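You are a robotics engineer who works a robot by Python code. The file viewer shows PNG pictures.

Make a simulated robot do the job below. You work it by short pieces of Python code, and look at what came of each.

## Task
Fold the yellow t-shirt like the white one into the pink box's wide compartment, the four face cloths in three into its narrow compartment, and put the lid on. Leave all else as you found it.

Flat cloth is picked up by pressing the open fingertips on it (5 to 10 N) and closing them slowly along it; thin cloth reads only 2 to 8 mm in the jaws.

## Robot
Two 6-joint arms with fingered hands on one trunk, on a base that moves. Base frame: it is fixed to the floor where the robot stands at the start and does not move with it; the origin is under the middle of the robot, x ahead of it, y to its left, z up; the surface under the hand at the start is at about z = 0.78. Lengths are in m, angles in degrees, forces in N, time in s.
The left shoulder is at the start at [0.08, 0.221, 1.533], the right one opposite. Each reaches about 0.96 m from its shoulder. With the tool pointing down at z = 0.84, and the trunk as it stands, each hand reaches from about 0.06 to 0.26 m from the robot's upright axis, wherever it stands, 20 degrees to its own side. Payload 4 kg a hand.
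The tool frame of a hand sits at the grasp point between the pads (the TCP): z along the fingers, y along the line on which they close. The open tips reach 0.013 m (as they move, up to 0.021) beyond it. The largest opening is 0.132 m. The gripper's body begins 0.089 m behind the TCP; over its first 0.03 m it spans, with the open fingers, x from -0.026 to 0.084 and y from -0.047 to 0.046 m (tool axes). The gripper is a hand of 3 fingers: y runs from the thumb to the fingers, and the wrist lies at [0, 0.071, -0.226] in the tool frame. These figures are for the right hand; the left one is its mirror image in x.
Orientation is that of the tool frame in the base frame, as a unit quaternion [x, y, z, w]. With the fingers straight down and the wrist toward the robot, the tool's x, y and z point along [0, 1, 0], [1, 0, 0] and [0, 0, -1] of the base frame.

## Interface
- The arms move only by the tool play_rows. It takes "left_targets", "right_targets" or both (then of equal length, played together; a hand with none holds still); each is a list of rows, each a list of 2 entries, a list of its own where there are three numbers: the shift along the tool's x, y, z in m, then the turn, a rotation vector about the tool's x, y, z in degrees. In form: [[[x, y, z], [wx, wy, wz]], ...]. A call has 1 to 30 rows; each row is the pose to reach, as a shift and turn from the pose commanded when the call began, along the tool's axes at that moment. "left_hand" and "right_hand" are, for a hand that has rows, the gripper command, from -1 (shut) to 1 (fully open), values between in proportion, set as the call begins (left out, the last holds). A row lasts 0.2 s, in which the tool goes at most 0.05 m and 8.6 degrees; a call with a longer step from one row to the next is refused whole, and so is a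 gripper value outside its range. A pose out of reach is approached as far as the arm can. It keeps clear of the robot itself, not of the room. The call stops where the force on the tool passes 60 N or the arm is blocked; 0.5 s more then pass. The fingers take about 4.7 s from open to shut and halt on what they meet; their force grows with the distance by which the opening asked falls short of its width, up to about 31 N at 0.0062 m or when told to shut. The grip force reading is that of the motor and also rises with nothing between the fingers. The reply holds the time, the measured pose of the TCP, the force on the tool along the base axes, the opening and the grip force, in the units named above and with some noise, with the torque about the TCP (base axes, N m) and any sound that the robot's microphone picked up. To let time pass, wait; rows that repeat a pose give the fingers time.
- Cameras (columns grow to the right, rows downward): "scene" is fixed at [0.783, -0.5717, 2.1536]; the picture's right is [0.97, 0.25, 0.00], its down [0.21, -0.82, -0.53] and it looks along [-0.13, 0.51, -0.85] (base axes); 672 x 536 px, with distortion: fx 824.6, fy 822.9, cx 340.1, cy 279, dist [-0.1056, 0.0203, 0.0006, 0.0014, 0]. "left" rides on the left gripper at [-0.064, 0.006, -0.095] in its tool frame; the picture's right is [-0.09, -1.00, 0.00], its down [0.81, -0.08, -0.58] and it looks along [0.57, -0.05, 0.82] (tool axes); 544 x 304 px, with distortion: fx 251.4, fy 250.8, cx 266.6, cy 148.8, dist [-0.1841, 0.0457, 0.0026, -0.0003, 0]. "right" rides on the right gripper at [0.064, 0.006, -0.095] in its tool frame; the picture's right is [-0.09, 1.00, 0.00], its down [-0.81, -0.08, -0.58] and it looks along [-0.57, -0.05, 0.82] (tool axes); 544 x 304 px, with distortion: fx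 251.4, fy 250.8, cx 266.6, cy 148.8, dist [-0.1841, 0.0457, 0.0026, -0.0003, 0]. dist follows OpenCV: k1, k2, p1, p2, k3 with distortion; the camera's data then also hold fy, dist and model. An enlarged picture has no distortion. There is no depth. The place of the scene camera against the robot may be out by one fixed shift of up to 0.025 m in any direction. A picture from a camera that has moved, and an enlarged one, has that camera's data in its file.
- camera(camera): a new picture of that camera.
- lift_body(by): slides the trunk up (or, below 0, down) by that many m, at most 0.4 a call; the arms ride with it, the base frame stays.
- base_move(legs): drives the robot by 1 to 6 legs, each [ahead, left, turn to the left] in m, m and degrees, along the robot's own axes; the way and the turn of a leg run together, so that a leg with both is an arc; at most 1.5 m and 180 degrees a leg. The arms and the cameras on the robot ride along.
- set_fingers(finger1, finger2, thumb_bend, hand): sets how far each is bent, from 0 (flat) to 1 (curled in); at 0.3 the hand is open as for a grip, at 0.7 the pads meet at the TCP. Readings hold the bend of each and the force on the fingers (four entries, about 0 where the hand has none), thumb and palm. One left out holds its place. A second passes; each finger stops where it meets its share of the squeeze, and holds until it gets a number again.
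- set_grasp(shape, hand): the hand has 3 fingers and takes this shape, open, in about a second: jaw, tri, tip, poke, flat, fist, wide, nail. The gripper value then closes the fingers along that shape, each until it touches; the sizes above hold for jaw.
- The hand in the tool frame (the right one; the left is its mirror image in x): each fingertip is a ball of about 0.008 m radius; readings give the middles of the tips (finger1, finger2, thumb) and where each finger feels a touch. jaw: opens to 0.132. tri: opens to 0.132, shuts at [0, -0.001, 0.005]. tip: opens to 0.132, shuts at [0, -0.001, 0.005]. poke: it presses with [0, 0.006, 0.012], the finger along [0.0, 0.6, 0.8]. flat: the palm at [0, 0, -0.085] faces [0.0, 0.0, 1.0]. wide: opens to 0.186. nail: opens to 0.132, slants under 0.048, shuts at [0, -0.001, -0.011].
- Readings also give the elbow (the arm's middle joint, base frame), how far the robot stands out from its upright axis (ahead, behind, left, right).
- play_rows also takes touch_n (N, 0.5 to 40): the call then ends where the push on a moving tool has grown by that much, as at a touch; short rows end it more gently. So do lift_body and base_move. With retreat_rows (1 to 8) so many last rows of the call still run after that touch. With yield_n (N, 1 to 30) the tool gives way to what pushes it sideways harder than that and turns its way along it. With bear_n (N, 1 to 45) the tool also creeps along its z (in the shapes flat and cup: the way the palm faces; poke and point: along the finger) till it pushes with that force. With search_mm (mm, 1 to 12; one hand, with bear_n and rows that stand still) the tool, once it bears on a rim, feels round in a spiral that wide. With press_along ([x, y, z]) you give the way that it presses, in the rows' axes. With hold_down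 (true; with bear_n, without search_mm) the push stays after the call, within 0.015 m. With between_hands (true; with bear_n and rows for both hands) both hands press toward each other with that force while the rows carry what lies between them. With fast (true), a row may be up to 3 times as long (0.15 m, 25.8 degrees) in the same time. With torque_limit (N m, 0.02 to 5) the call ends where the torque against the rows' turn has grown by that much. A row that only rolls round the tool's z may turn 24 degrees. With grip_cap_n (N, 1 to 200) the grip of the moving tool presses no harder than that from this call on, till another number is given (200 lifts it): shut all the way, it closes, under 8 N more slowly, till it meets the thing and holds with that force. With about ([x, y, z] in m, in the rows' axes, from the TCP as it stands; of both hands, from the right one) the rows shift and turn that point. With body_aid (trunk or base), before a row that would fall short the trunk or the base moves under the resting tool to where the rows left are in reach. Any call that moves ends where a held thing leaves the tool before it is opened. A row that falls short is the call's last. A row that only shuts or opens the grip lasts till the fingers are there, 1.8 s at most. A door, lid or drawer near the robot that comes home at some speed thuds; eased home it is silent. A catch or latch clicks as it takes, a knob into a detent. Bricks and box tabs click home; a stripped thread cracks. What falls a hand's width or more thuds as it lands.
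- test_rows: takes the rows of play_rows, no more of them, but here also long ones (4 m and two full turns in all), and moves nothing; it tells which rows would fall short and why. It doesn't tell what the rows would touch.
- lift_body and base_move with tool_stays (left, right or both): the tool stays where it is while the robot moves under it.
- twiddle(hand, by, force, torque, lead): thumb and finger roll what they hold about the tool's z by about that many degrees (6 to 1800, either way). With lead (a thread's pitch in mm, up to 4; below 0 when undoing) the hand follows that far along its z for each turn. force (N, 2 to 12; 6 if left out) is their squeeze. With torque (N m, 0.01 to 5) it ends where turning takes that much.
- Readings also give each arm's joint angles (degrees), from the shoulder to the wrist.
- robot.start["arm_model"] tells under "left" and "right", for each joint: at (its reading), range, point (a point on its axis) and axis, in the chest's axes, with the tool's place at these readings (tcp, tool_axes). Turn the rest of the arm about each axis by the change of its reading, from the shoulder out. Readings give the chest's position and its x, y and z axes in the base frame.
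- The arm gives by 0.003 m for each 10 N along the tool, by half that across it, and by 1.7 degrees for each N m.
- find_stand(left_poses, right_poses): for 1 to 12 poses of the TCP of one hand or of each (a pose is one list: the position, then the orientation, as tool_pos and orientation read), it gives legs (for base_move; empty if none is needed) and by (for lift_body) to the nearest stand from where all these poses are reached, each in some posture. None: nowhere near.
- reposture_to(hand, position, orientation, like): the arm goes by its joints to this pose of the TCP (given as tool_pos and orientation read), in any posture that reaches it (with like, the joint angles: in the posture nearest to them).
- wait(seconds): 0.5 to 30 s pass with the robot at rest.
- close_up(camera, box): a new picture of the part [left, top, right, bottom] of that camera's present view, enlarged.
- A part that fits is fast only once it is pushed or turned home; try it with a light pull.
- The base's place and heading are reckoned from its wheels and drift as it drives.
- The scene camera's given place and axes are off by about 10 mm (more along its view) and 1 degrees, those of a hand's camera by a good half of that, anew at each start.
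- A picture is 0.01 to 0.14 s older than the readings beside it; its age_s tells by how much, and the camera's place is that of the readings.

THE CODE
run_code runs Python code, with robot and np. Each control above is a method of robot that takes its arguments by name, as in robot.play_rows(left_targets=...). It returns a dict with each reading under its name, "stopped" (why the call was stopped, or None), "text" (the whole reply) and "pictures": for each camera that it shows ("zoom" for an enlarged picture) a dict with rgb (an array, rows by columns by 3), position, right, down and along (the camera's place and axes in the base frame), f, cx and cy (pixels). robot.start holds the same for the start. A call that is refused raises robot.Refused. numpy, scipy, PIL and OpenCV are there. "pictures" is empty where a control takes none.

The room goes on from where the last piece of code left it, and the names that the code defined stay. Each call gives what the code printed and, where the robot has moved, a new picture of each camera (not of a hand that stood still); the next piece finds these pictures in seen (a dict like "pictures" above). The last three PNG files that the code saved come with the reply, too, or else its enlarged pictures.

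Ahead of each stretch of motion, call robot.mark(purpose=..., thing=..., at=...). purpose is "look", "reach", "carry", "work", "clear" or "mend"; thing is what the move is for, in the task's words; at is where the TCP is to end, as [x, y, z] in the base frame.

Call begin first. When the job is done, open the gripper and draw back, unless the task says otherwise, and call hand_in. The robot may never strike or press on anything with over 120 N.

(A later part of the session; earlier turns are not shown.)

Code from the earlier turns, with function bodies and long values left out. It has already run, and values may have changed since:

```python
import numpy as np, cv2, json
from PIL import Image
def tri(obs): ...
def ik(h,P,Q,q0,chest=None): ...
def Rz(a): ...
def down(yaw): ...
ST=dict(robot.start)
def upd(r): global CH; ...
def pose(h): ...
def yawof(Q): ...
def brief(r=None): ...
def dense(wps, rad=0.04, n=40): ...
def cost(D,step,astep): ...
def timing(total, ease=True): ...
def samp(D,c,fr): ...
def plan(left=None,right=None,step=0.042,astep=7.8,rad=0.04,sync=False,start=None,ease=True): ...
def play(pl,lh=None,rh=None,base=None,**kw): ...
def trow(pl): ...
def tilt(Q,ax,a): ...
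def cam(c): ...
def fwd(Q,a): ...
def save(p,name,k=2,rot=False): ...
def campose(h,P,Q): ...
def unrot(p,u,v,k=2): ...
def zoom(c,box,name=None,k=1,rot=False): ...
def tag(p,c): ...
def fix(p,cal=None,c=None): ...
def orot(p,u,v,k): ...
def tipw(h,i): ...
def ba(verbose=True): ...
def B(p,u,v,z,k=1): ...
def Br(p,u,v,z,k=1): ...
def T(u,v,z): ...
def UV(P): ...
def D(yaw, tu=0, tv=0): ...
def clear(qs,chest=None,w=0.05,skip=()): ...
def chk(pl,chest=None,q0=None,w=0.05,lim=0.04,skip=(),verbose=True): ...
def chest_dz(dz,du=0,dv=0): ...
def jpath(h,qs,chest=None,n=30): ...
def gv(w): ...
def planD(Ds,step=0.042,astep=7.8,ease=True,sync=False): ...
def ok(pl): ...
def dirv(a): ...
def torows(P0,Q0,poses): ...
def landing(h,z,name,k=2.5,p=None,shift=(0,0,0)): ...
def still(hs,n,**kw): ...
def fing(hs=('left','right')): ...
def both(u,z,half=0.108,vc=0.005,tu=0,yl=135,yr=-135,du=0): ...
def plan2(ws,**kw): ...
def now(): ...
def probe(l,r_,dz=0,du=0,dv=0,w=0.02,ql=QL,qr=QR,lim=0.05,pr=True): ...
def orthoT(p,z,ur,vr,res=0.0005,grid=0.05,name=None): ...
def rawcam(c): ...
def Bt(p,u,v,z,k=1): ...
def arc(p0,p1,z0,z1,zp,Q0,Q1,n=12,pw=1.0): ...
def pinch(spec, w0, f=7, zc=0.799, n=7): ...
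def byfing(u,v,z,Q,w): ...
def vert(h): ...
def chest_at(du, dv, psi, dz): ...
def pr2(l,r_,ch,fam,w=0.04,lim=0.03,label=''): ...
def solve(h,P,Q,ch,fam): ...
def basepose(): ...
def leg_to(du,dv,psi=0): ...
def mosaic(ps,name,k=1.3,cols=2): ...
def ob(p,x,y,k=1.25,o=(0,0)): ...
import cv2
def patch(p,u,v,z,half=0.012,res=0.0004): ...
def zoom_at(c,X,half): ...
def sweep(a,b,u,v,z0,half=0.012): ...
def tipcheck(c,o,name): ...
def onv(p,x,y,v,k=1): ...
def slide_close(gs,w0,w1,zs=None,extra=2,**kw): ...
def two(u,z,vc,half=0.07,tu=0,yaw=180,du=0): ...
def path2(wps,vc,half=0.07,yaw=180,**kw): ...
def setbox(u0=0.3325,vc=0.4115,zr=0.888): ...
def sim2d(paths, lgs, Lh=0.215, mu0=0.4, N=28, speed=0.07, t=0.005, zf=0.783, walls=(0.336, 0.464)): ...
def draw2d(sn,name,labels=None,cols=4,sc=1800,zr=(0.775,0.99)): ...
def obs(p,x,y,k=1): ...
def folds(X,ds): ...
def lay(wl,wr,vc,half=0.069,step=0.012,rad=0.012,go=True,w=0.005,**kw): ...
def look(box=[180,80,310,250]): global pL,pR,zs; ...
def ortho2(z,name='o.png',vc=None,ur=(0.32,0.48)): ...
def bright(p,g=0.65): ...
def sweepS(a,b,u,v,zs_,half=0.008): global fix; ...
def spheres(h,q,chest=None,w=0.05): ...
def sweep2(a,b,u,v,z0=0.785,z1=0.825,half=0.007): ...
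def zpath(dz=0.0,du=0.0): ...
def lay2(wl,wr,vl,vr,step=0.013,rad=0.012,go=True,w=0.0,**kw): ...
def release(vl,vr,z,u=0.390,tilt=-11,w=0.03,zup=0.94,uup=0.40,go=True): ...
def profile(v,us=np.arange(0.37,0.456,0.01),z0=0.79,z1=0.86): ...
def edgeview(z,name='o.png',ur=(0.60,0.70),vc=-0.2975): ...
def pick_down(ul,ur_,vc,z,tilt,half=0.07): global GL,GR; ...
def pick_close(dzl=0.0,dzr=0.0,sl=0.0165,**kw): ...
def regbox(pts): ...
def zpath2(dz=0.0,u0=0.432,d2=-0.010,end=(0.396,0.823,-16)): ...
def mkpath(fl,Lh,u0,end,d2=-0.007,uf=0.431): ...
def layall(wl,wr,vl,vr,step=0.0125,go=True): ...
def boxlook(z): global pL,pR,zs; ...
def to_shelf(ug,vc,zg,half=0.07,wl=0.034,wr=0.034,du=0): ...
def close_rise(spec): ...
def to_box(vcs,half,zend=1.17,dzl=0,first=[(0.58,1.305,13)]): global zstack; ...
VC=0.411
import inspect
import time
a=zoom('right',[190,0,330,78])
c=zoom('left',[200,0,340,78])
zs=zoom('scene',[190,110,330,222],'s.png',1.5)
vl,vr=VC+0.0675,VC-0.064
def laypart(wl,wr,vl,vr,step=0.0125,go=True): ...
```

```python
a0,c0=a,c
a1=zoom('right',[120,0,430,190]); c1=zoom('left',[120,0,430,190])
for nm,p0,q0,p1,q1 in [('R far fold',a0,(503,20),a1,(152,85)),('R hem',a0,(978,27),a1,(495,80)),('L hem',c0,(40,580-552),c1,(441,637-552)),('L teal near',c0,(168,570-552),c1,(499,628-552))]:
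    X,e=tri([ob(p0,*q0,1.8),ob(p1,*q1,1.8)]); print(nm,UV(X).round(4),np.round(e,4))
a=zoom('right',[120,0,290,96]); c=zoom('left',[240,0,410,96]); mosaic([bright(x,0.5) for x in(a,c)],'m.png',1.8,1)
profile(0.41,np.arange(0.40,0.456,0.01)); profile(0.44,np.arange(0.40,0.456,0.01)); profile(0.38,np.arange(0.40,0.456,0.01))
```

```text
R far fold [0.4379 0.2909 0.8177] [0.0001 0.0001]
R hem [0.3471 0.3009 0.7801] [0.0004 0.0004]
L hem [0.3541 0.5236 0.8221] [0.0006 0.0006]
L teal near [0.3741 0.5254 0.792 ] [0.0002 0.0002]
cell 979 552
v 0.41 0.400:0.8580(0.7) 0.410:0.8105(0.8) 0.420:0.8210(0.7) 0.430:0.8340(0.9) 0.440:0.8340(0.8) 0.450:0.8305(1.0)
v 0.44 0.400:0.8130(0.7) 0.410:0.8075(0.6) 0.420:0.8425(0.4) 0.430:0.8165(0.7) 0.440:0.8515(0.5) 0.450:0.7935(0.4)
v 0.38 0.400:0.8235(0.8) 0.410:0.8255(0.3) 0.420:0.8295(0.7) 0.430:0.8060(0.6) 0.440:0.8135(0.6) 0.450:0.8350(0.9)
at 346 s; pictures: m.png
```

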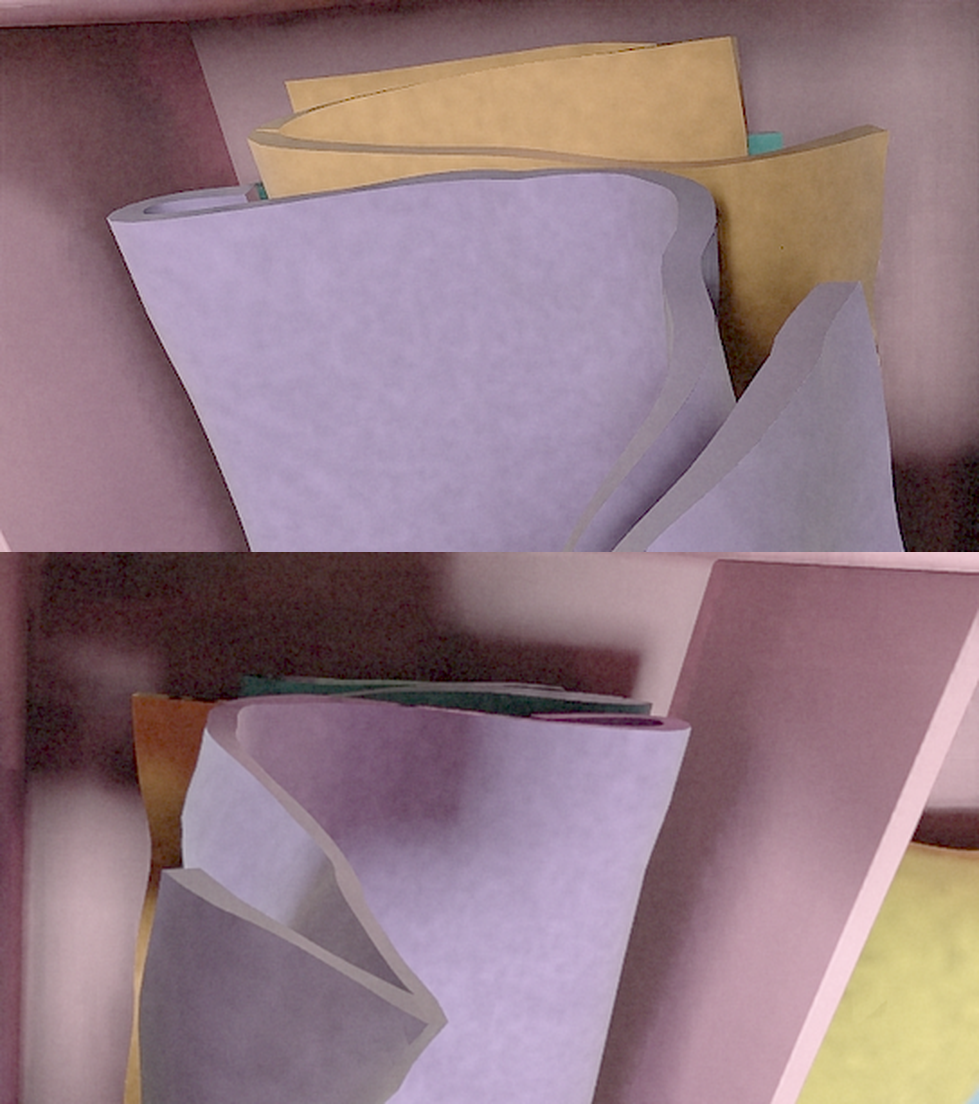

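```python
def sim3(paths,Lhs,lg=0.012,mu=0.7,N=36,speed=0.06,t=0.006,floor=None,curl=None,dt=0.002,it=30,snaps=None):
    # batch of chains hung from the hand; paths: list of arrays (u,z,tilt) with equal number of waypoints
    P=np.array(paths,float); Bn=len(P); Lhs=np.broadcast_to(Lhs,(Bn,)).astype(float); ds=(Lhs/(N-1))[:,None]
    seg=np.linalg.norm(np.diff(P[:,:,:2],axis=1),axis=2).max(0); tt=np.r_[0,np.cumsum(seg/speed)]
    X=np.zeros((Bn,N,2)); X[:,:,0]=P[:,0,0,None]; X[:,:,1]=P[:,0,1,None]-ds*np.arange(N)
    V=np.zeros_like(X); g=9.81; lg=np.broadcast_to(lg,(Bn,)).astype(float)[:,None]
    kb=g*lg**3/ds**4   # acceleration per unit second difference
    sub=int(np.ceil(dt/(0.45/np.sqrt(kb.max()*4)))); h=dt/sub
    out=[]; k=1; T_=tt[-1]+0.3
    I,J=np.triu_indices(N,3)
    c0=np.zeros((Bn,N-2,1)) if curl is None else np.array(curl,float)[:,None,None]*(np.arange(N-2)>N-9)[None,:,None]*ds[:,:,None]**2
    for s in range(int(T_/h)):
        tm=s*h; w=np.array([[np.interp(tm,tt,P[b,:,j]) for j in range(3)] for b in range(Bn)]) if s%sub==0 else w
        e=X[:,2:]-X[:,:-2]; e/=np.linalg.norm(e,axis=2,keepdims=True)+1e-9
        d2=X[:,2:]-2*X[:,1:-1]+X[:,:-2]-c0*np.stack([-e[...,1],e[...,0]],-1); A=np.zeros_like(X)
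        f=kb[:,:,None]*d2; A[:,2:]-=f; A[:,1:-1]+=2*f; A[:,:-2]-=f; A[:,:,1]-=g
        V=(V+A*h)*(1-12*h); X0=X; X=X+V*h
        a_=np.radians(w[:,2]); dr=np.stack([np.sin(a_),-np.cos(a_)],1)
        for rep in range(6):
            X[:,0]=w[:,:2]; X[:,1]=w[:,:2]+dr*ds
            for o in(1,2):
                i=np.arange(o,N-1,2); d=X[:,i+1]-X[:,i]; L=np.linalg.norm(d,axis=2,keepdims=True); cc=d*(1-ds[:,:,None]/L)*0.5
                X[:,i]+=cc; X[:,i+1]-=cc
        X[:,0]=w[:,:2]; X[:,1]=w[:,:2]+dr*ds
        d=X[:,I]-X[:,J]; L=np.linalg.norm(d,axis=2); bb,pp=np.nonzero(L<t*1.1)
        if len(bb):
            n=d[bb,pp]/L[bb,pp,None]; pen=(t*1.1-L[bb,pp])[:,None]*0.25
            np.add.at(X,(bb,I[pp]),n*pen); np.add.at(X,(bb,J[pp]),-n*pen)
        pen=np.maximum(0,floor(X[...,0])+t/2-X[...,1]); X[...,1]+=pen
        du=X[...,0]-X0[...,0]; X[...,0]-=np.clip(du,-mu*pen,mu*pen)
        X[...,0]=np.clip(X[...,0],0.334,0.455)
        V=(X-X0)/h
        if k<len(tt) and tm>=tt[k]: out.append(X.copy()); k+=1
    out.append(X.copy()); return np.array(out)
def draw3(sn,name,labels,cols=5,sc=1500,zr=(0.79,0.96),floor=None):
    Bn=sn.shape[1]; w=int(0.15*sc); h=int((zr[1]-zr[0])*sc); rows=(Bn+cols-1)//cols; im=np.full((h*rows,w*cols,3),255,np.uint8)
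    for b in range(Bn):
        o=np.array([(b%cols)*w,(b//cols)*h]); f=lambda P:(np.stack([(np.array(P)[...,0]-0.32)*sc,(zr[1]-np.minimum(np.array(P)[...,1],zr[1]))*sc],-1)+o).astype(np.int32)
        us=np.linspace(0.331,0.458,60); cv2.polylines(im,[f(np.r_[[[0.331,0.888]],np.c_[us,floor(us)],[[0.458,0.883]]])],False,(255,120,160),2)
        for i in range(len(sn)):
            c=(0,0,0) if i==len(sn)-1 else [(200,0,0),(0,160,0),(0,0,220),(200,140,0),(160,0,160),(0,160,160)][i%6]
            cv2.polylines(im,[f(sn[i,b])],False,c,2 if i==len(sn)-1 else 1,cv2.LINE_AA)
        cv2.putText(im,labels[b],(int(o[0])+5,int(o[1])+15),0,0.42,(0,0,0),1)
    Image.fromarray(im).save(name)
flo=lambda u:np.interp(u,[0.33,0.35,0.358,0.366,0.435,0.442,0.447,0.46],[0.787,0.787,0.819,0.825,0.825,0.821,0.806,0.80])
PA=[(0.439,1.05,0),(0.439,1.0425,0),(0.438,1.027,0),(0.406,1.013,0),(0.372,0.977,0),(0.362,0.945,0)]
PB=[(0.45,1.05,0),(0.447,1.043,0),(0.430,1.031,0),(0.40,1.014,0),(0.37,0.979,0),(0.362,0.945,0)]
PC=[(0.45,1.05,0),(0.447,1.043,0),(0.425,1.031,0),(0.39,1.012,0),(0.362,0.982,0),(0.362,0.945,0)]
paths=[];Ls_=[];lab=[];cu=[]
for nm,Pth in(('A',PA),('B',PB),('C',PC)):
    for Lh_,c_ in((0.200,0),(0.208,0),(0.216,0),(0.208,25),(0.208,-25)):
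        paths.append(Pth);Ls_.append(Lh_);lab.append('%s %.3f c%d'%(nm,Lh_,c_));cu.append(c_)
t0=time.time(); sn=sim3(paths,Ls_,floor=flo,curl=cu,dt=0.001); print(time.time()-t0)
draw3(sn,'d.png',lab,floor=flo)
```

```text
2.395963430404663
at 346 s; pictures: d.png
```

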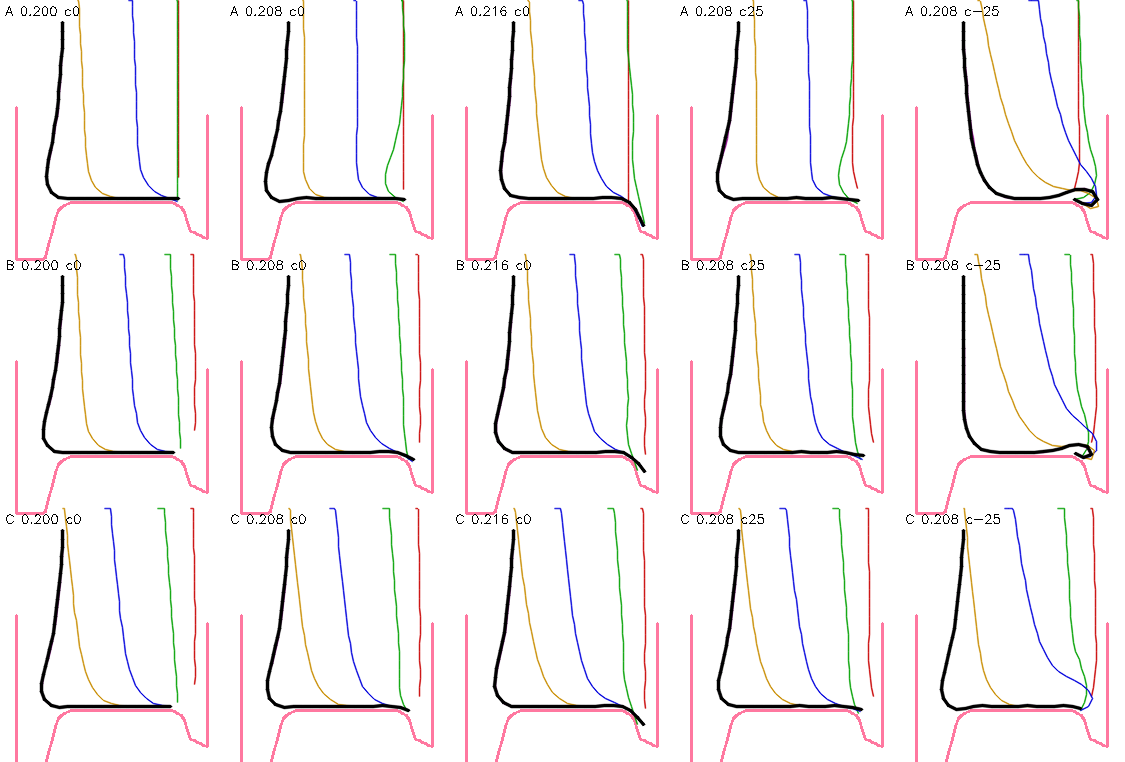

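```python
paths=[];Ls_=[];lab=[];cu=[]
for uu in (0.365,0.38,0.395):
    for zz in (0.995,1.005,1.012,1.02,1.028):
        paths.append(PA+[(uu,zz,0),(0.364,0.98,0),(0.362,0.95,0)]);Ls_.append(0.208);lab.append('%.3f %.3f'%(uu,zz));cu.append(-25)
sn=sim3(paths,Ls_,floor=flo,curl=cu,dt=0.001)
draw3(sn[4:],'d.png',lab,floor=flo)
print(sn[-1][:,-1,0].round(3).reshape(3,5)); print(sn[-1][:,:,0].min(1).round(3).reshape(3,5))
```

```text
[[0.442 0.435 0.425 0.414 0.404]
 [0.442 0.442 0.44  0.43  0.418]
 [0.447 0.436 0.443 0.441 0.432]]
[[0.351 0.347 0.343 0.341 0.338]
 [0.351 0.351 0.35  0.345 0.342]
 [0.356 0.362 0.352 0.35  0.345]]
at 346 s; pictures: d.png
```

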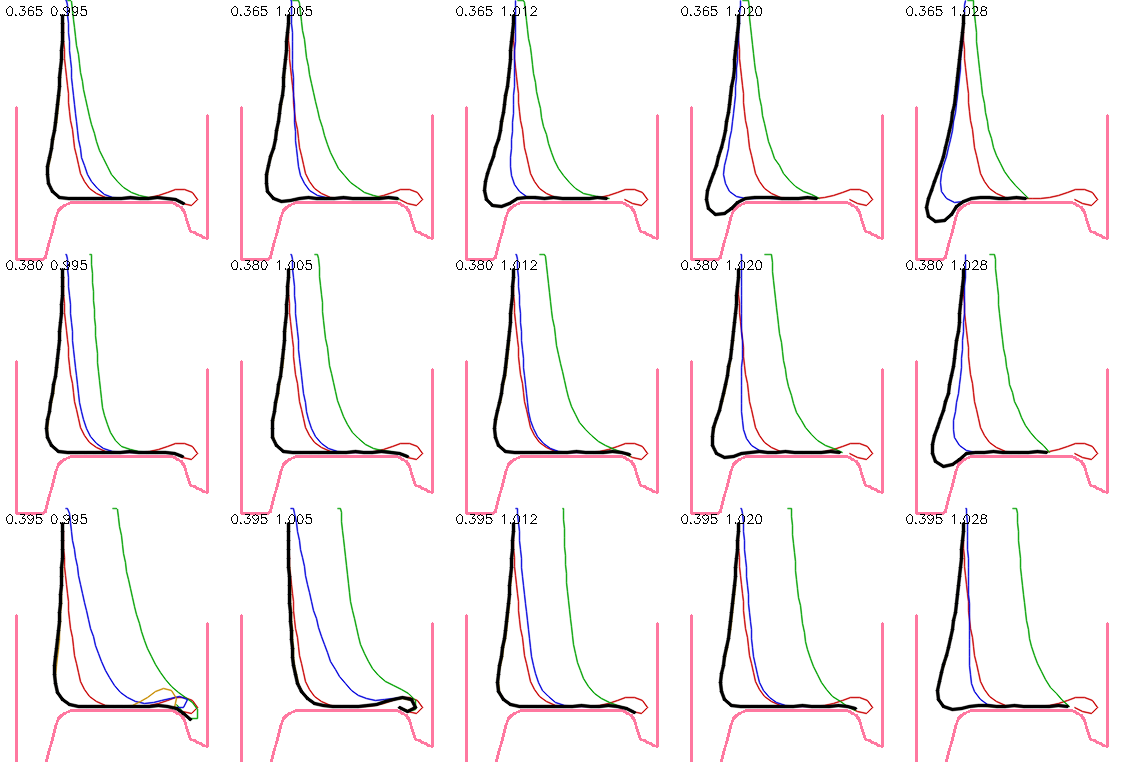

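```python
robot.mark(purpose='mend',thing='face cloth',at=list(T(0.364,VC,0.984)))
laypart([(0.366,0.997,0)],[(0.361,0.971,0)],vl,vr,step=0.011)
boxlook(0.828)
a=zoom('right',[120,0,290,96]); c=zoom('left',[240,0,410,96]); mosaic([bright(x,0.5) for x in(a,c)],'m.png',1.8,1)
```

```text
left rows 7 err 0.0000@4 dq 1 end [ -36.  -18.  124.  -24.  -74. -142.] min [ -37.  -20.  117.  -26.  -74. -142.] max [ -36.  -18.  124.  -24.  -67. -138.]
right rows 7 err 0.0000@4 dq 2 end [ -37.  -18.  120.  -24.  -69. -142.] min [ -38.  -19.  112.  -26.  -69. -142.] max [ -37.  -18.  120.  -24.  -61. -138.]
  close: {}
t 348.0 None [([0.366, 0.479, 0.997], [0.1, -1.2, -0.8], 0.0), ([0.361, 0.347, 0.971], [0.6, 1.3, -0.8], 0.0)]
cell 979 552
cell 979 552
at 349 s; pictures: scene, right, left, o.png, m.png
```

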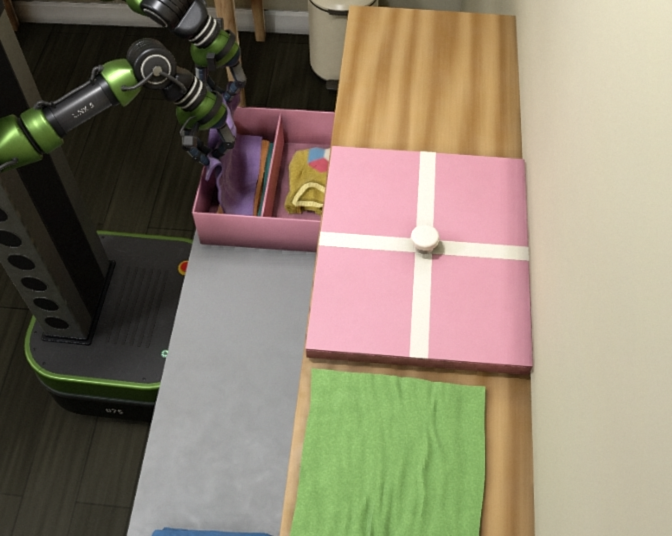

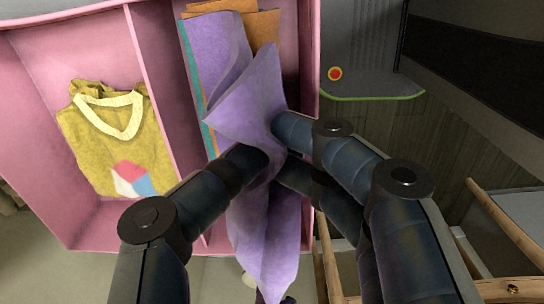

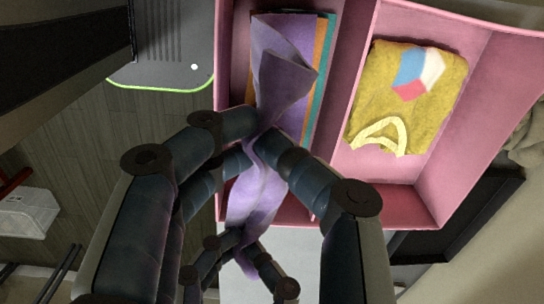

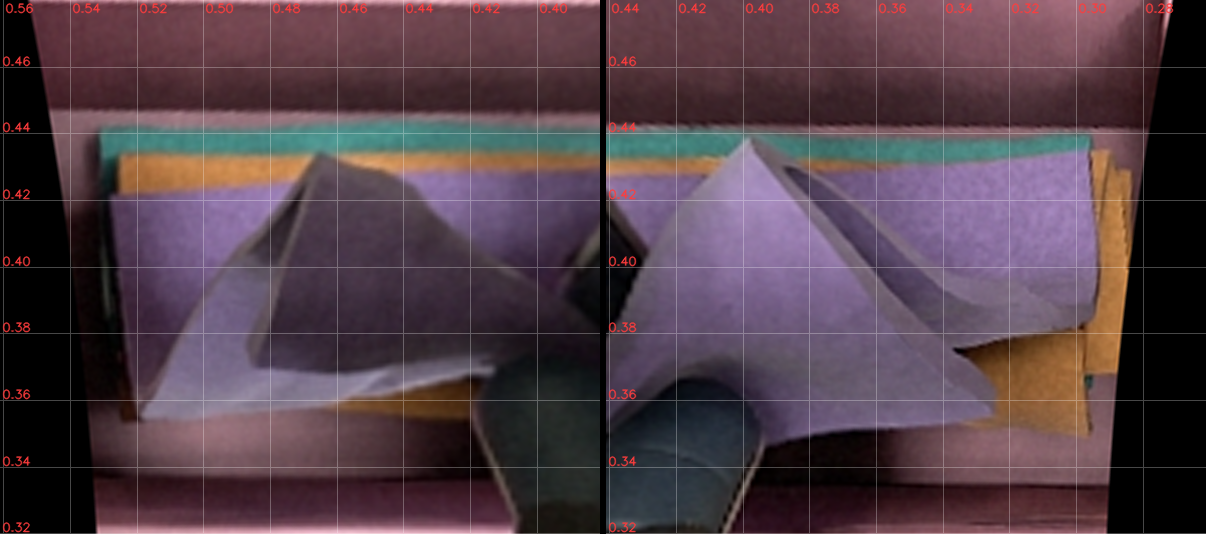

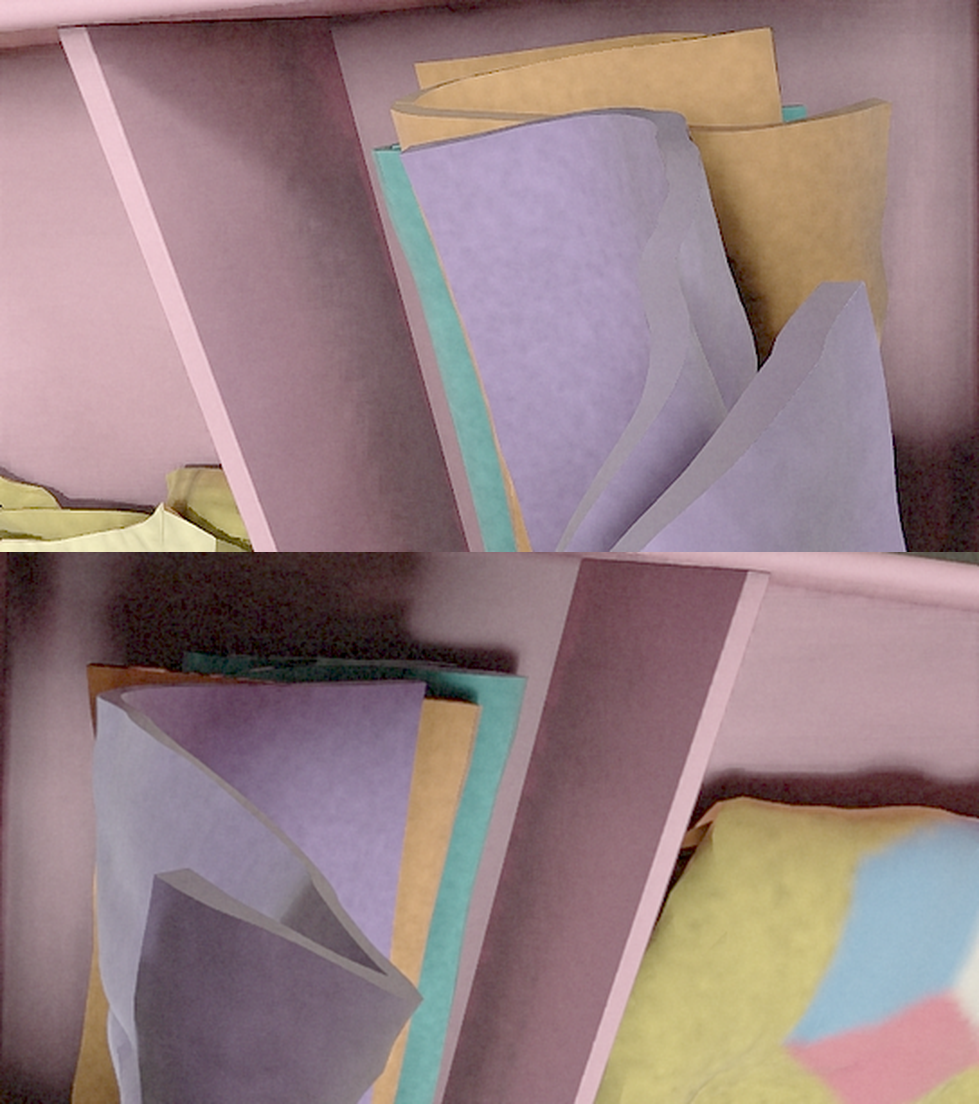

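```python
src=inspect.getsource(sim3).replace("snaps=None):","hem=None):").replace("    V=np.zeros_like(X);","""    if hem is not None:
        for b in range(Bn):
            best=None
            for R in np.linspace(0.002,0.16,160):
                zf=float(floor(np.array([0.40]))[0])+t/2; u0,z0=P[b,0,:2]; Ru=min(R,hem[b]-u0); th=np.linspace(0,np.pi/2,20)
                C=np.r_[[[u0,z0]],np.c_[u0+Ru*(1-np.cos(th)),zf+R*(1-np.sin(th))],[[hem[b],zf]]]; s_=np.r_[0,np.cumsum(np.linalg.norm(np.diff(C,axis=0),axis=1))]
                if best is None or abs(s_[-1]-Lhs[b])<best[0]: best=(abs(s_[-1]-Lhs[b]),C,s_)
            q=np.linspace(0,best[2][-1],N); X[b]=np.c_[np.interp(q,best[2],best[1][:,0]),np.interp(q,best[2],best[1][:,1])]
    V=np.zeros_like(X);""")
exec(src.replace('def sim3','def sim4'))
WL=[(0.366,0.997,0),(0.361,0.972,0),(0.360,0.952,0),(0.395,0.936,6),(0.435,0.914,14),(0.433,0.892,16),(0.412,0.882,2),(0.393,0.872,-10),(0.395,0.8625,-15)]
WR=[(0.361,0.971,0),(0.356,0.947,0),(0.355,0.926,0),(0.393,0.911,4),(0.433,0.890,9),(0.432,0.874,7),(0.414,0.872,-5),(0.399,0.870,-14),(0.403,0.8625,-16)]
def var(W,dz,du=0):
    W=np.array(W,float); W[2:6,1]+=dz; W[4:6,0]+=du; return W
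paths=[];Ls_=[];lab=[];hm=[]
for nm,W,Lh_,he in(('L',WL,0.204,0.425),('R',np.array(WR)+[0.006,0,0],0.186,0.432)):
    for dz in(-0.008,-0.004,0,0.004,0.008):
        paths.append(var(W,dz));Ls_.append(Lh_);hm.append(he);lab.append('%s %.3f'%(nm,dz))
sn=sim4(paths,Ls_,floor=flo,hem=hm,dt=0.001)
draw3(sn[1:],'d.png',lab,floor=flo)
for b in range(len(paths)): print(lab[b],folds(sn[-1,b],Ls_[b]/35))
```

```text
L -0.008 bot 0.070 mid 0.082 top 0.052 | edge 0.425 near 0.355 far 0.430 topedge 0.395 h 0.080
L -0.004 bot 0.070 mid 0.076 top 0.058 | edge 0.424 near 0.359 far 0.433 topedge 0.395 h 0.080
L 0.000 bot 0.064 mid 0.082 top 0.058 | edge 0.424 near 0.361 far 0.435 topedge 0.395 h 0.080
L 0.004 bot 0.064 mid 0.076 top 0.064 | edge 0.424 near 0.365 far 0.438 topedge 0.395 h 0.080
L 0.008 bot 0.064 mid 0.076 top 0.064 | edge 0.424 near 0.365 far 0.438 topedge 0.395 h 0.080
R -0.008 bot 0.069 mid 0.074 top 0.043 | edge 0.432 near 0.364 far 0.434 topedge 0.409 h 0.080
R -0.004 bot 0.069 mid 0.074 top 0.043 | edge 0.432 near 0.364 far 0.434 topedge 0.409 h 0.080
R 0.000 bot 0.069 mid 0.074 top 0.043 | edge 0.432 near 0.364 far 0.434 topedge 0.409 h 0.080
R 0.004 bot 0.069 mid 0.074 top 0.043 | edge 0.432 near 0.367 far 0.437 topedge 0.409 h 0.080
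R 0.008 bot 0.064 mid 0.074 top 0.048 | edge 0.432 near 0.369 far 0.439 topedge 0.409 h 0.080
at 349 s; pictures: d.png
```

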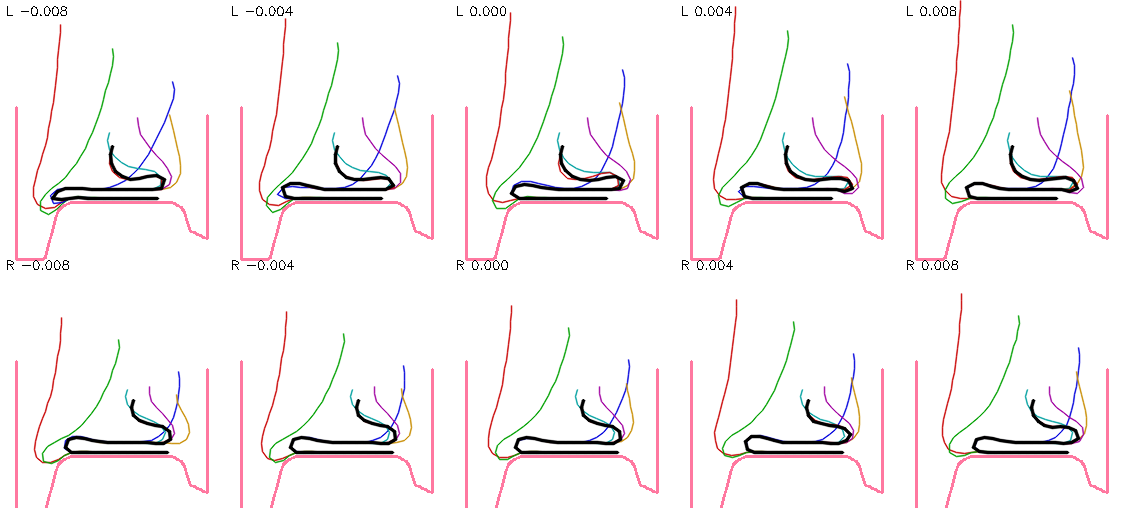

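```python
WL=[(0.366,0.997,0),(0.361,0.970,0),(0.360,0.946,0),(0.396,0.929,6),(0.437,0.905,14),(0.436,0.887,16),(0.417,0.880,2),(0.398,0.872,-12),(0.400,0.862,-18)]
WR=[(0.361,0.971,0),(0.352,0.944,0),(0.350,0.917,0),(0.390,0.902,4),(0.432,0.880,9),(0.433,0.868,7),(0.419,0.869,-5),(0.404,0.869,-16),(0.407,0.862,-20)]
paths=[];Ls_=[];lab=[];hm=[]
for nm,W,Lh_,he in(('L',WL,0.204,0.425),('R',np.array(WR)+[0.006,0,0],0.186,0.432)):
    for dz in(-0.006,0,0.006):
        paths.append(var(W,dz));Ls_.append(Lh_);hm.append(he);lab.append('%s %.3f'%(nm,dz))
sn=sim4(paths,Ls_,floor=flo,hem=hm,dt=0.001)
draw3(sn[1:],'d.png',lab,floor=flo,cols=6)
for b in range(len(paths)): print(lab[b],folds(sn[-1,b],Ls_[b]/35))
print([round(np.linalg.norm([a_[0]-b_[0],a_[1]-b_[1],vl-vr]),4) for a_,b_ in zip(WL,WR)])
laypart(WL[1:],WR[1:],vl,vr,go=False)
```

```text
L -0.006 bot 0.076 mid 0.082 top 0.047 | edge 0.426 near 0.351 far 0.429 topedge 0.400 h 0.079
L 0.000 bot 0.070 mid 0.082 top 0.052 | edge 0.424 near 0.359 far 0.434 topedge 0.400 h 0.079
L 0.006 bot 0.064 mid 0.082 top 0.058 | edge 0.424 near 0.361 far 0.439 topedge 0.400 h 0.079
R -0.006 bot 0.074 mid 0.080 top 0.032 | edge 0.432 near 0.359 far 0.431 topedge 0.413 h 0.079
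R 0.000 bot 0.074 mid 0.074 top 0.037 | edge 0.432 near 0.362 far 0.433 topedge 0.413 h 0.079
R 0.006 bot 0.069 mid 0.080 top 0.037 | edge 0.432 near 0.364 far 0.436 topedge 0.413 h 0.079
[np.float64(0.1341), np.float64(0.1343), np.float64(0.135), np.float64(0.1344), np.float64(0.1339), np.float64(0.1329), np.float64(0.132), np.float64(0.1317), np.float64(0.1317)]
left rows 19 err 0.0000@0 dq 10 end [ -25.   -4.   91.  -11.  -67. -151.] min [ -37.  -20.   91.  -43.  -73. -151.] max [ -25.   -4.  123.  -11.  -44. -124.]
right rows 19 err 0.0000@17 dq 7 end [ -26.   -1.   87.   -9.  -68. -154.] min [ -39.  -20.   87.  -33.  -68. -154.] max [ -26.   -1.  119.   -9.  -46. -133.]
  close: {'r:bD': (-0.004, 'fing', 18), 'l:bD': (-0.0, 'fing', 18)}
at 349 s; pictures: d.png
```

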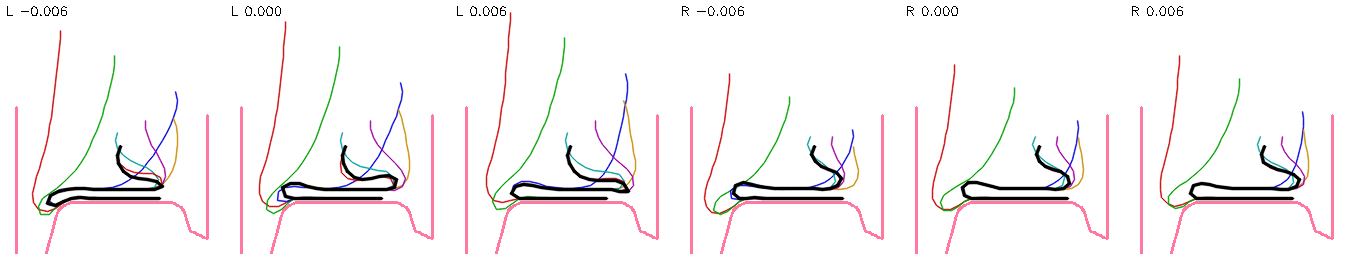

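```python
WL=[(0.361,0.970,0),(0.360,0.947,0),(0.396,0.931,6),(0.437,0.909,14),(0.436,0.889,16),(0.418,0.881,3),(0.399,0.872,-10),(0.397,0.8625,-13)]
WR=[(0.352,0.944,0),(0.350,0.918,0),(0.390,0.904,5),(0.432,0.884,12),(0.432,0.870,12),(0.420,0.870,1),(0.406,0.869,-8),(0.405,0.863,-10)]
laypart(WL,WR,vl,vr,go=False)
```

```text
left rows 19 err 0.0000@0 dq 10 end [ -27.   -7.   94.  -14.  -63. -148.] min [ -37.  -20.   94.  -43.  -73. -148.] max [ -27.   -7.  123.  -14.  -44. -124.]
right rows 19 err 0.0000@16 dq 9 end [ -29.   -7.   93.  -15.  -60. -148.] min [ -39.  -20.   93.  -39.  -68. -148.] max [ -29.   -7.  119.  -15.  -43. -128.]
  close: {'l:bD': (0.007, 'fing', 18), 'r:bD': (0.003, 'tip', 13)}
at 349 s; pictures: none, as the robot has not moved
```

```python
WR=[(0.352,0.944,0),(0.350,0.918,0),(0.390,0.904,5),(0.430,0.885,13),(0.429,0.872,13),(0.417,0.871,2),(0.404,0.869,-8),(0.403,0.863,-11)]
robot.mark(purpose='work',thing='face cloth',at=list(T(0.40,VC,0.863)))
laypart(WL,WR,vl,vr)
boxlook(0.84)
```

```text
left rows 19 err 0.0000@0 dq 10 end [ -27.   -7.   94.  -14.  -63. -148.] min [ -37.  -20.   94.  -43.  -73. -148.] max [ -27.   -7.  123.  -14.  -44. -124.]
right rows 19 err 0.0000@11 dq 9 end [ -29.   -7.   93.  -15.  -61. -149.] min [ -39.  -20.   93.  -40.  -68. -149.] max [ -29.   -7.  119.  -15.  -43. -126.]
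  close: {'l:bD': (0.007, 'fing', 18), 'r:bD': (0.007, 'fing', 18)}
t 353.3 None [([0.397, 0.478, 0.862], [0.1, -0.8, -0.6], 0.0), ([0.402, 0.347, 0.863], [0.1, 0.6, 0.1], 0.0)]
cell 979 552
at 353 s; pictures: scene, right, left, m.png, o.png
```

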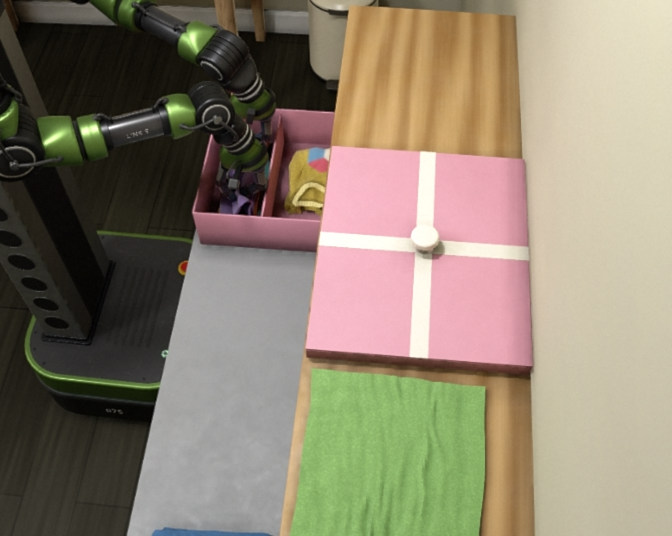

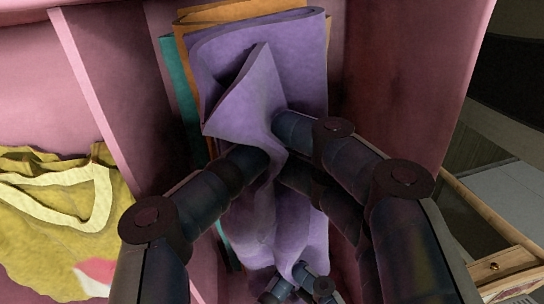

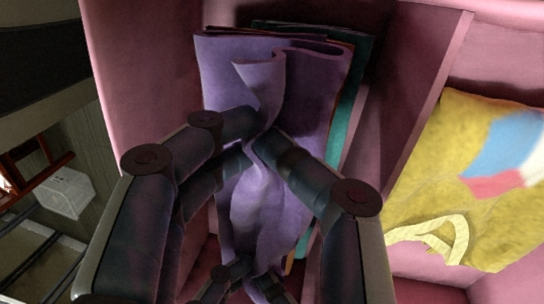

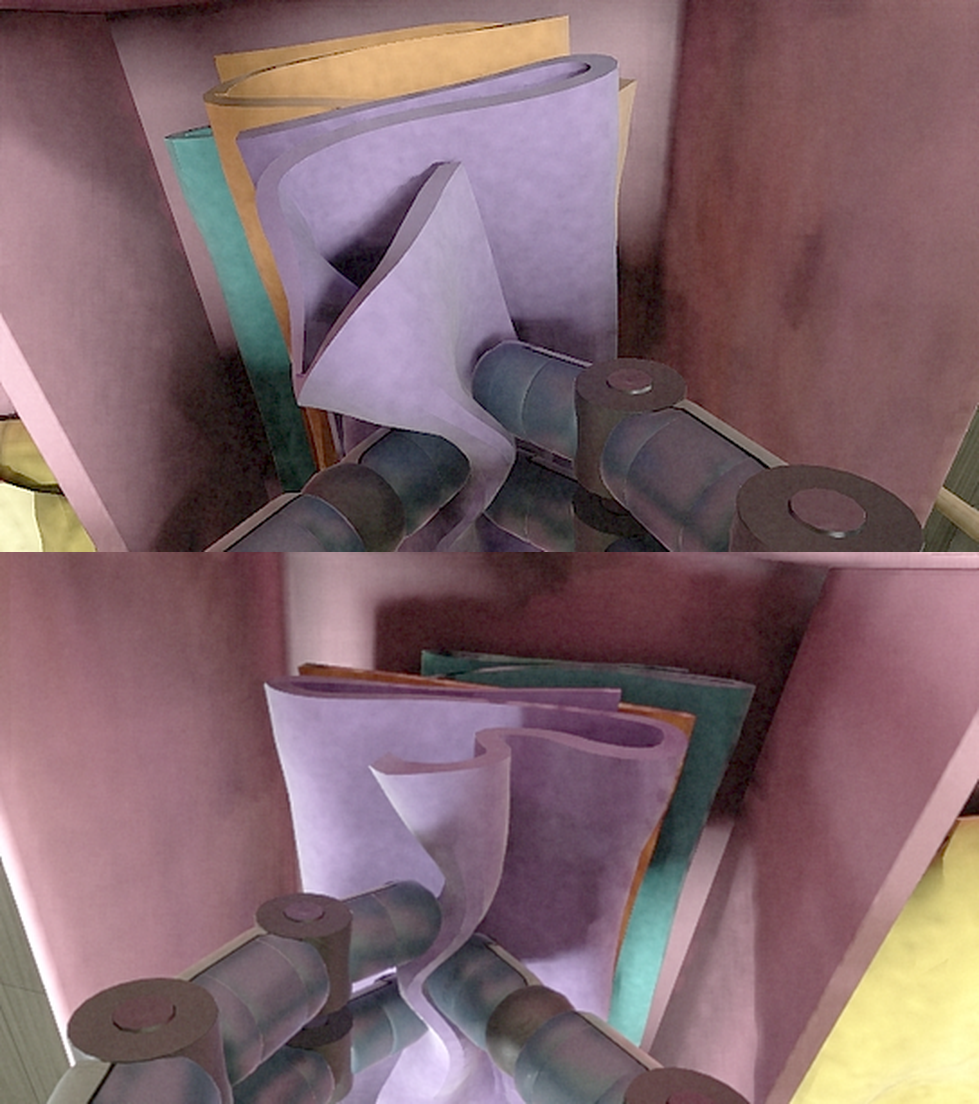

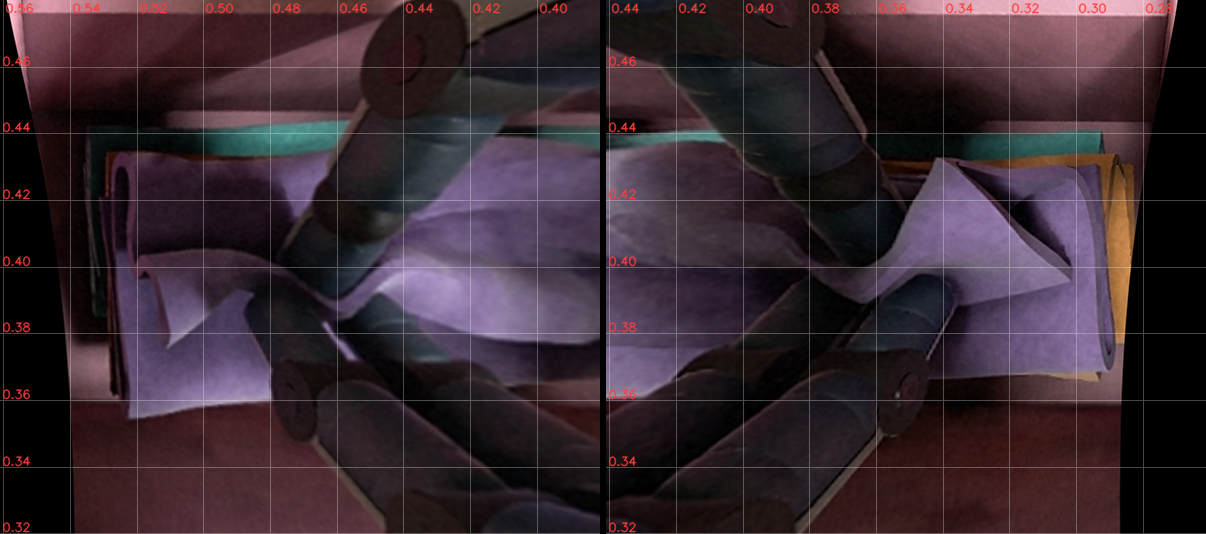

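```python
for z_ in (0.85,0.854):
  for u_,t_ in ((0.397,0),(0.393,-4),(0.389,-8),(0.385,-12)):
    for w_ in (0.03,0.04):
        pl={'left':[(T(u_,vl,z_),D(180,t_))],'right':[(T(u_,vr,z_),D(180,t_))]}
        q={h:ik(h,*pl[h][0],np.array(ST[h+'_joint angles'],float),None)[0] for h in pl}
        cl=clear(q,None,w_,()); print(z_,u_,t_,w_,{k:round(v[0],4) for k,v in cl.items() if k.startswith('r:b') and v[0]<0.02})
fing()
```

```text
0.85 0.397 0 0.03 {'r:bN': np.float64(0.0077), 'r:bD': np.float64(0.0065)}
0.85 0.397 0 0.04 {'r:bN': np.float64(0.0054), 'r:bD': np.float64(0.0048)}
0.85 0.393 -4 0.03 {'r:bN': np.float64(0.0085), 'r:bD': np.float64(0.0051)}
0.85 0.393 -4 0.04 {'r:bN': np.float64(0.0065), 'r:bD': np.float64(0.0029)}
0.85 0.389 -8 0.03 {'r:bN': np.float64(0.0098), 'r:bD': np.float64(0.0047)}
0.85 0.389 -8 0.04 {'r:bN': np.float64(0.0082), 'r:bD': np.float64(0.0022)}
0.85 0.385 -12 0.03 {'r:bN': np.float64(0.0106), 'r:bD': np.float64(0.0054)}
0.85 0.385 -12 0.04 {'r:bN': np.float64(0.0073), 'r:bD': np.float64(0.003)}
0.854 0.397 0 0.03 {'r:bN': np.float64(0.0095), 'r:bD': np.float64(0.0094)}
0.854 0.397 0 0.04 {'r:bN': np.float64(0.0074), 'r:bD': np.float64(0.0079)}
0.854 0.393 -4 0.03 {'r:bN': np.float64(0.0109), 'r:bD': np.float64(0.0075)}
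0.854 0.393 -4 0.04 {'r:bN': np.float64(0.0092), 'r:bD': np.float64(0.0057)}
0.854 0.389 -8 0.03 {'r:bN': np.float64(0.0121), 'r:bD': np.float64(0.0063)}
0.854 0.389 -8 0.04 {'r:bN': np.float64(0.0088), 'r:bD': np.float64(0.004)}
0.854 0.385 -12 0.03 {'r:bN': np.float64(0.0107), 'r:bD': np.float64(0.0061)}
0.854 0.385 -12 0.04 {'r:bN': np.float64(0.0075), 'r:bD': np.float64(0.0036)}
   left tips [[-0.0121, 0.0061, 0.0059], [0.0125, 0.0055, 0.0069], [0.0001, -0.0079, 0.0056]] ff [0.0, 0.1, 0.0, 0.0, 0.1, 0.1]
   right tips [[0.012, 0.0072, 0.0056], [-0.0123, 0.0061, 0.0055], [-0.0001, -0.0096, 0.0053]] ff [0.0, 0.0, 0.1, 0.1, 0.0, 0.0]
at 353 s; pictures: none, as the robot has not moved
```

```python
robot.mark(purpose='work',thing='face cloth',at=list(T(0.396,VC,0.85)))
laypart([(0.394,0.856,-9),(0.395,0.850,-2)],[(0.398,0.856,-8),(0.396,0.849,-2)],vl,vr,step=0.005)
boxlook(0.84); fing()
```

```text
left rows 5 err 0.0000@3 dq 4 end [ -32.  -13.   95.  -25.  -52. -137.] min [ -32.  -13.   94.  -25.  -62. -147.] max [ -28.   -8.   95.  -15.  -52. -137.]
right rows 5 err 0.0000@3 dq 4 end [ -33.  -12.   94.  -24.  -51. -139.] min [ -33.  -12.   93.  -24.  -61. -148.] max [ -29.   -7.   94.  -15.  -51. -139.]
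  close: {'l:bD': (0.007, 'fing', 0), 'r:bD': (0.006, 'fing', 0)}
t 354.8 None [([0.395, 0.478, 0.851], [0.0, -0.1, 0.3], 0.0), ([0.396, 0.347, 0.848], [0.2, 0.1, 0.5], 0.0)]
cell 979 552
   left tips [[-0.0121, 0.0061, 0.0059], [0.0125, 0.0055, 0.0069], [0.0001, -0.0079, 0.0056]] ff [0.1, 0.0, 0.1, 0.0, 0.1, 0.1]
   right tips [[0.0119, 0.0057, 0.0062], [-0.0123, 0.0061, 0.0055], [-0.0001, -0.0096, 0.0053]] ff [0.0, 0.1, 0.0, 0.0, 0.1, 0.1]
at 355 s; pictures: scene, right, left, m.png, o.png
```

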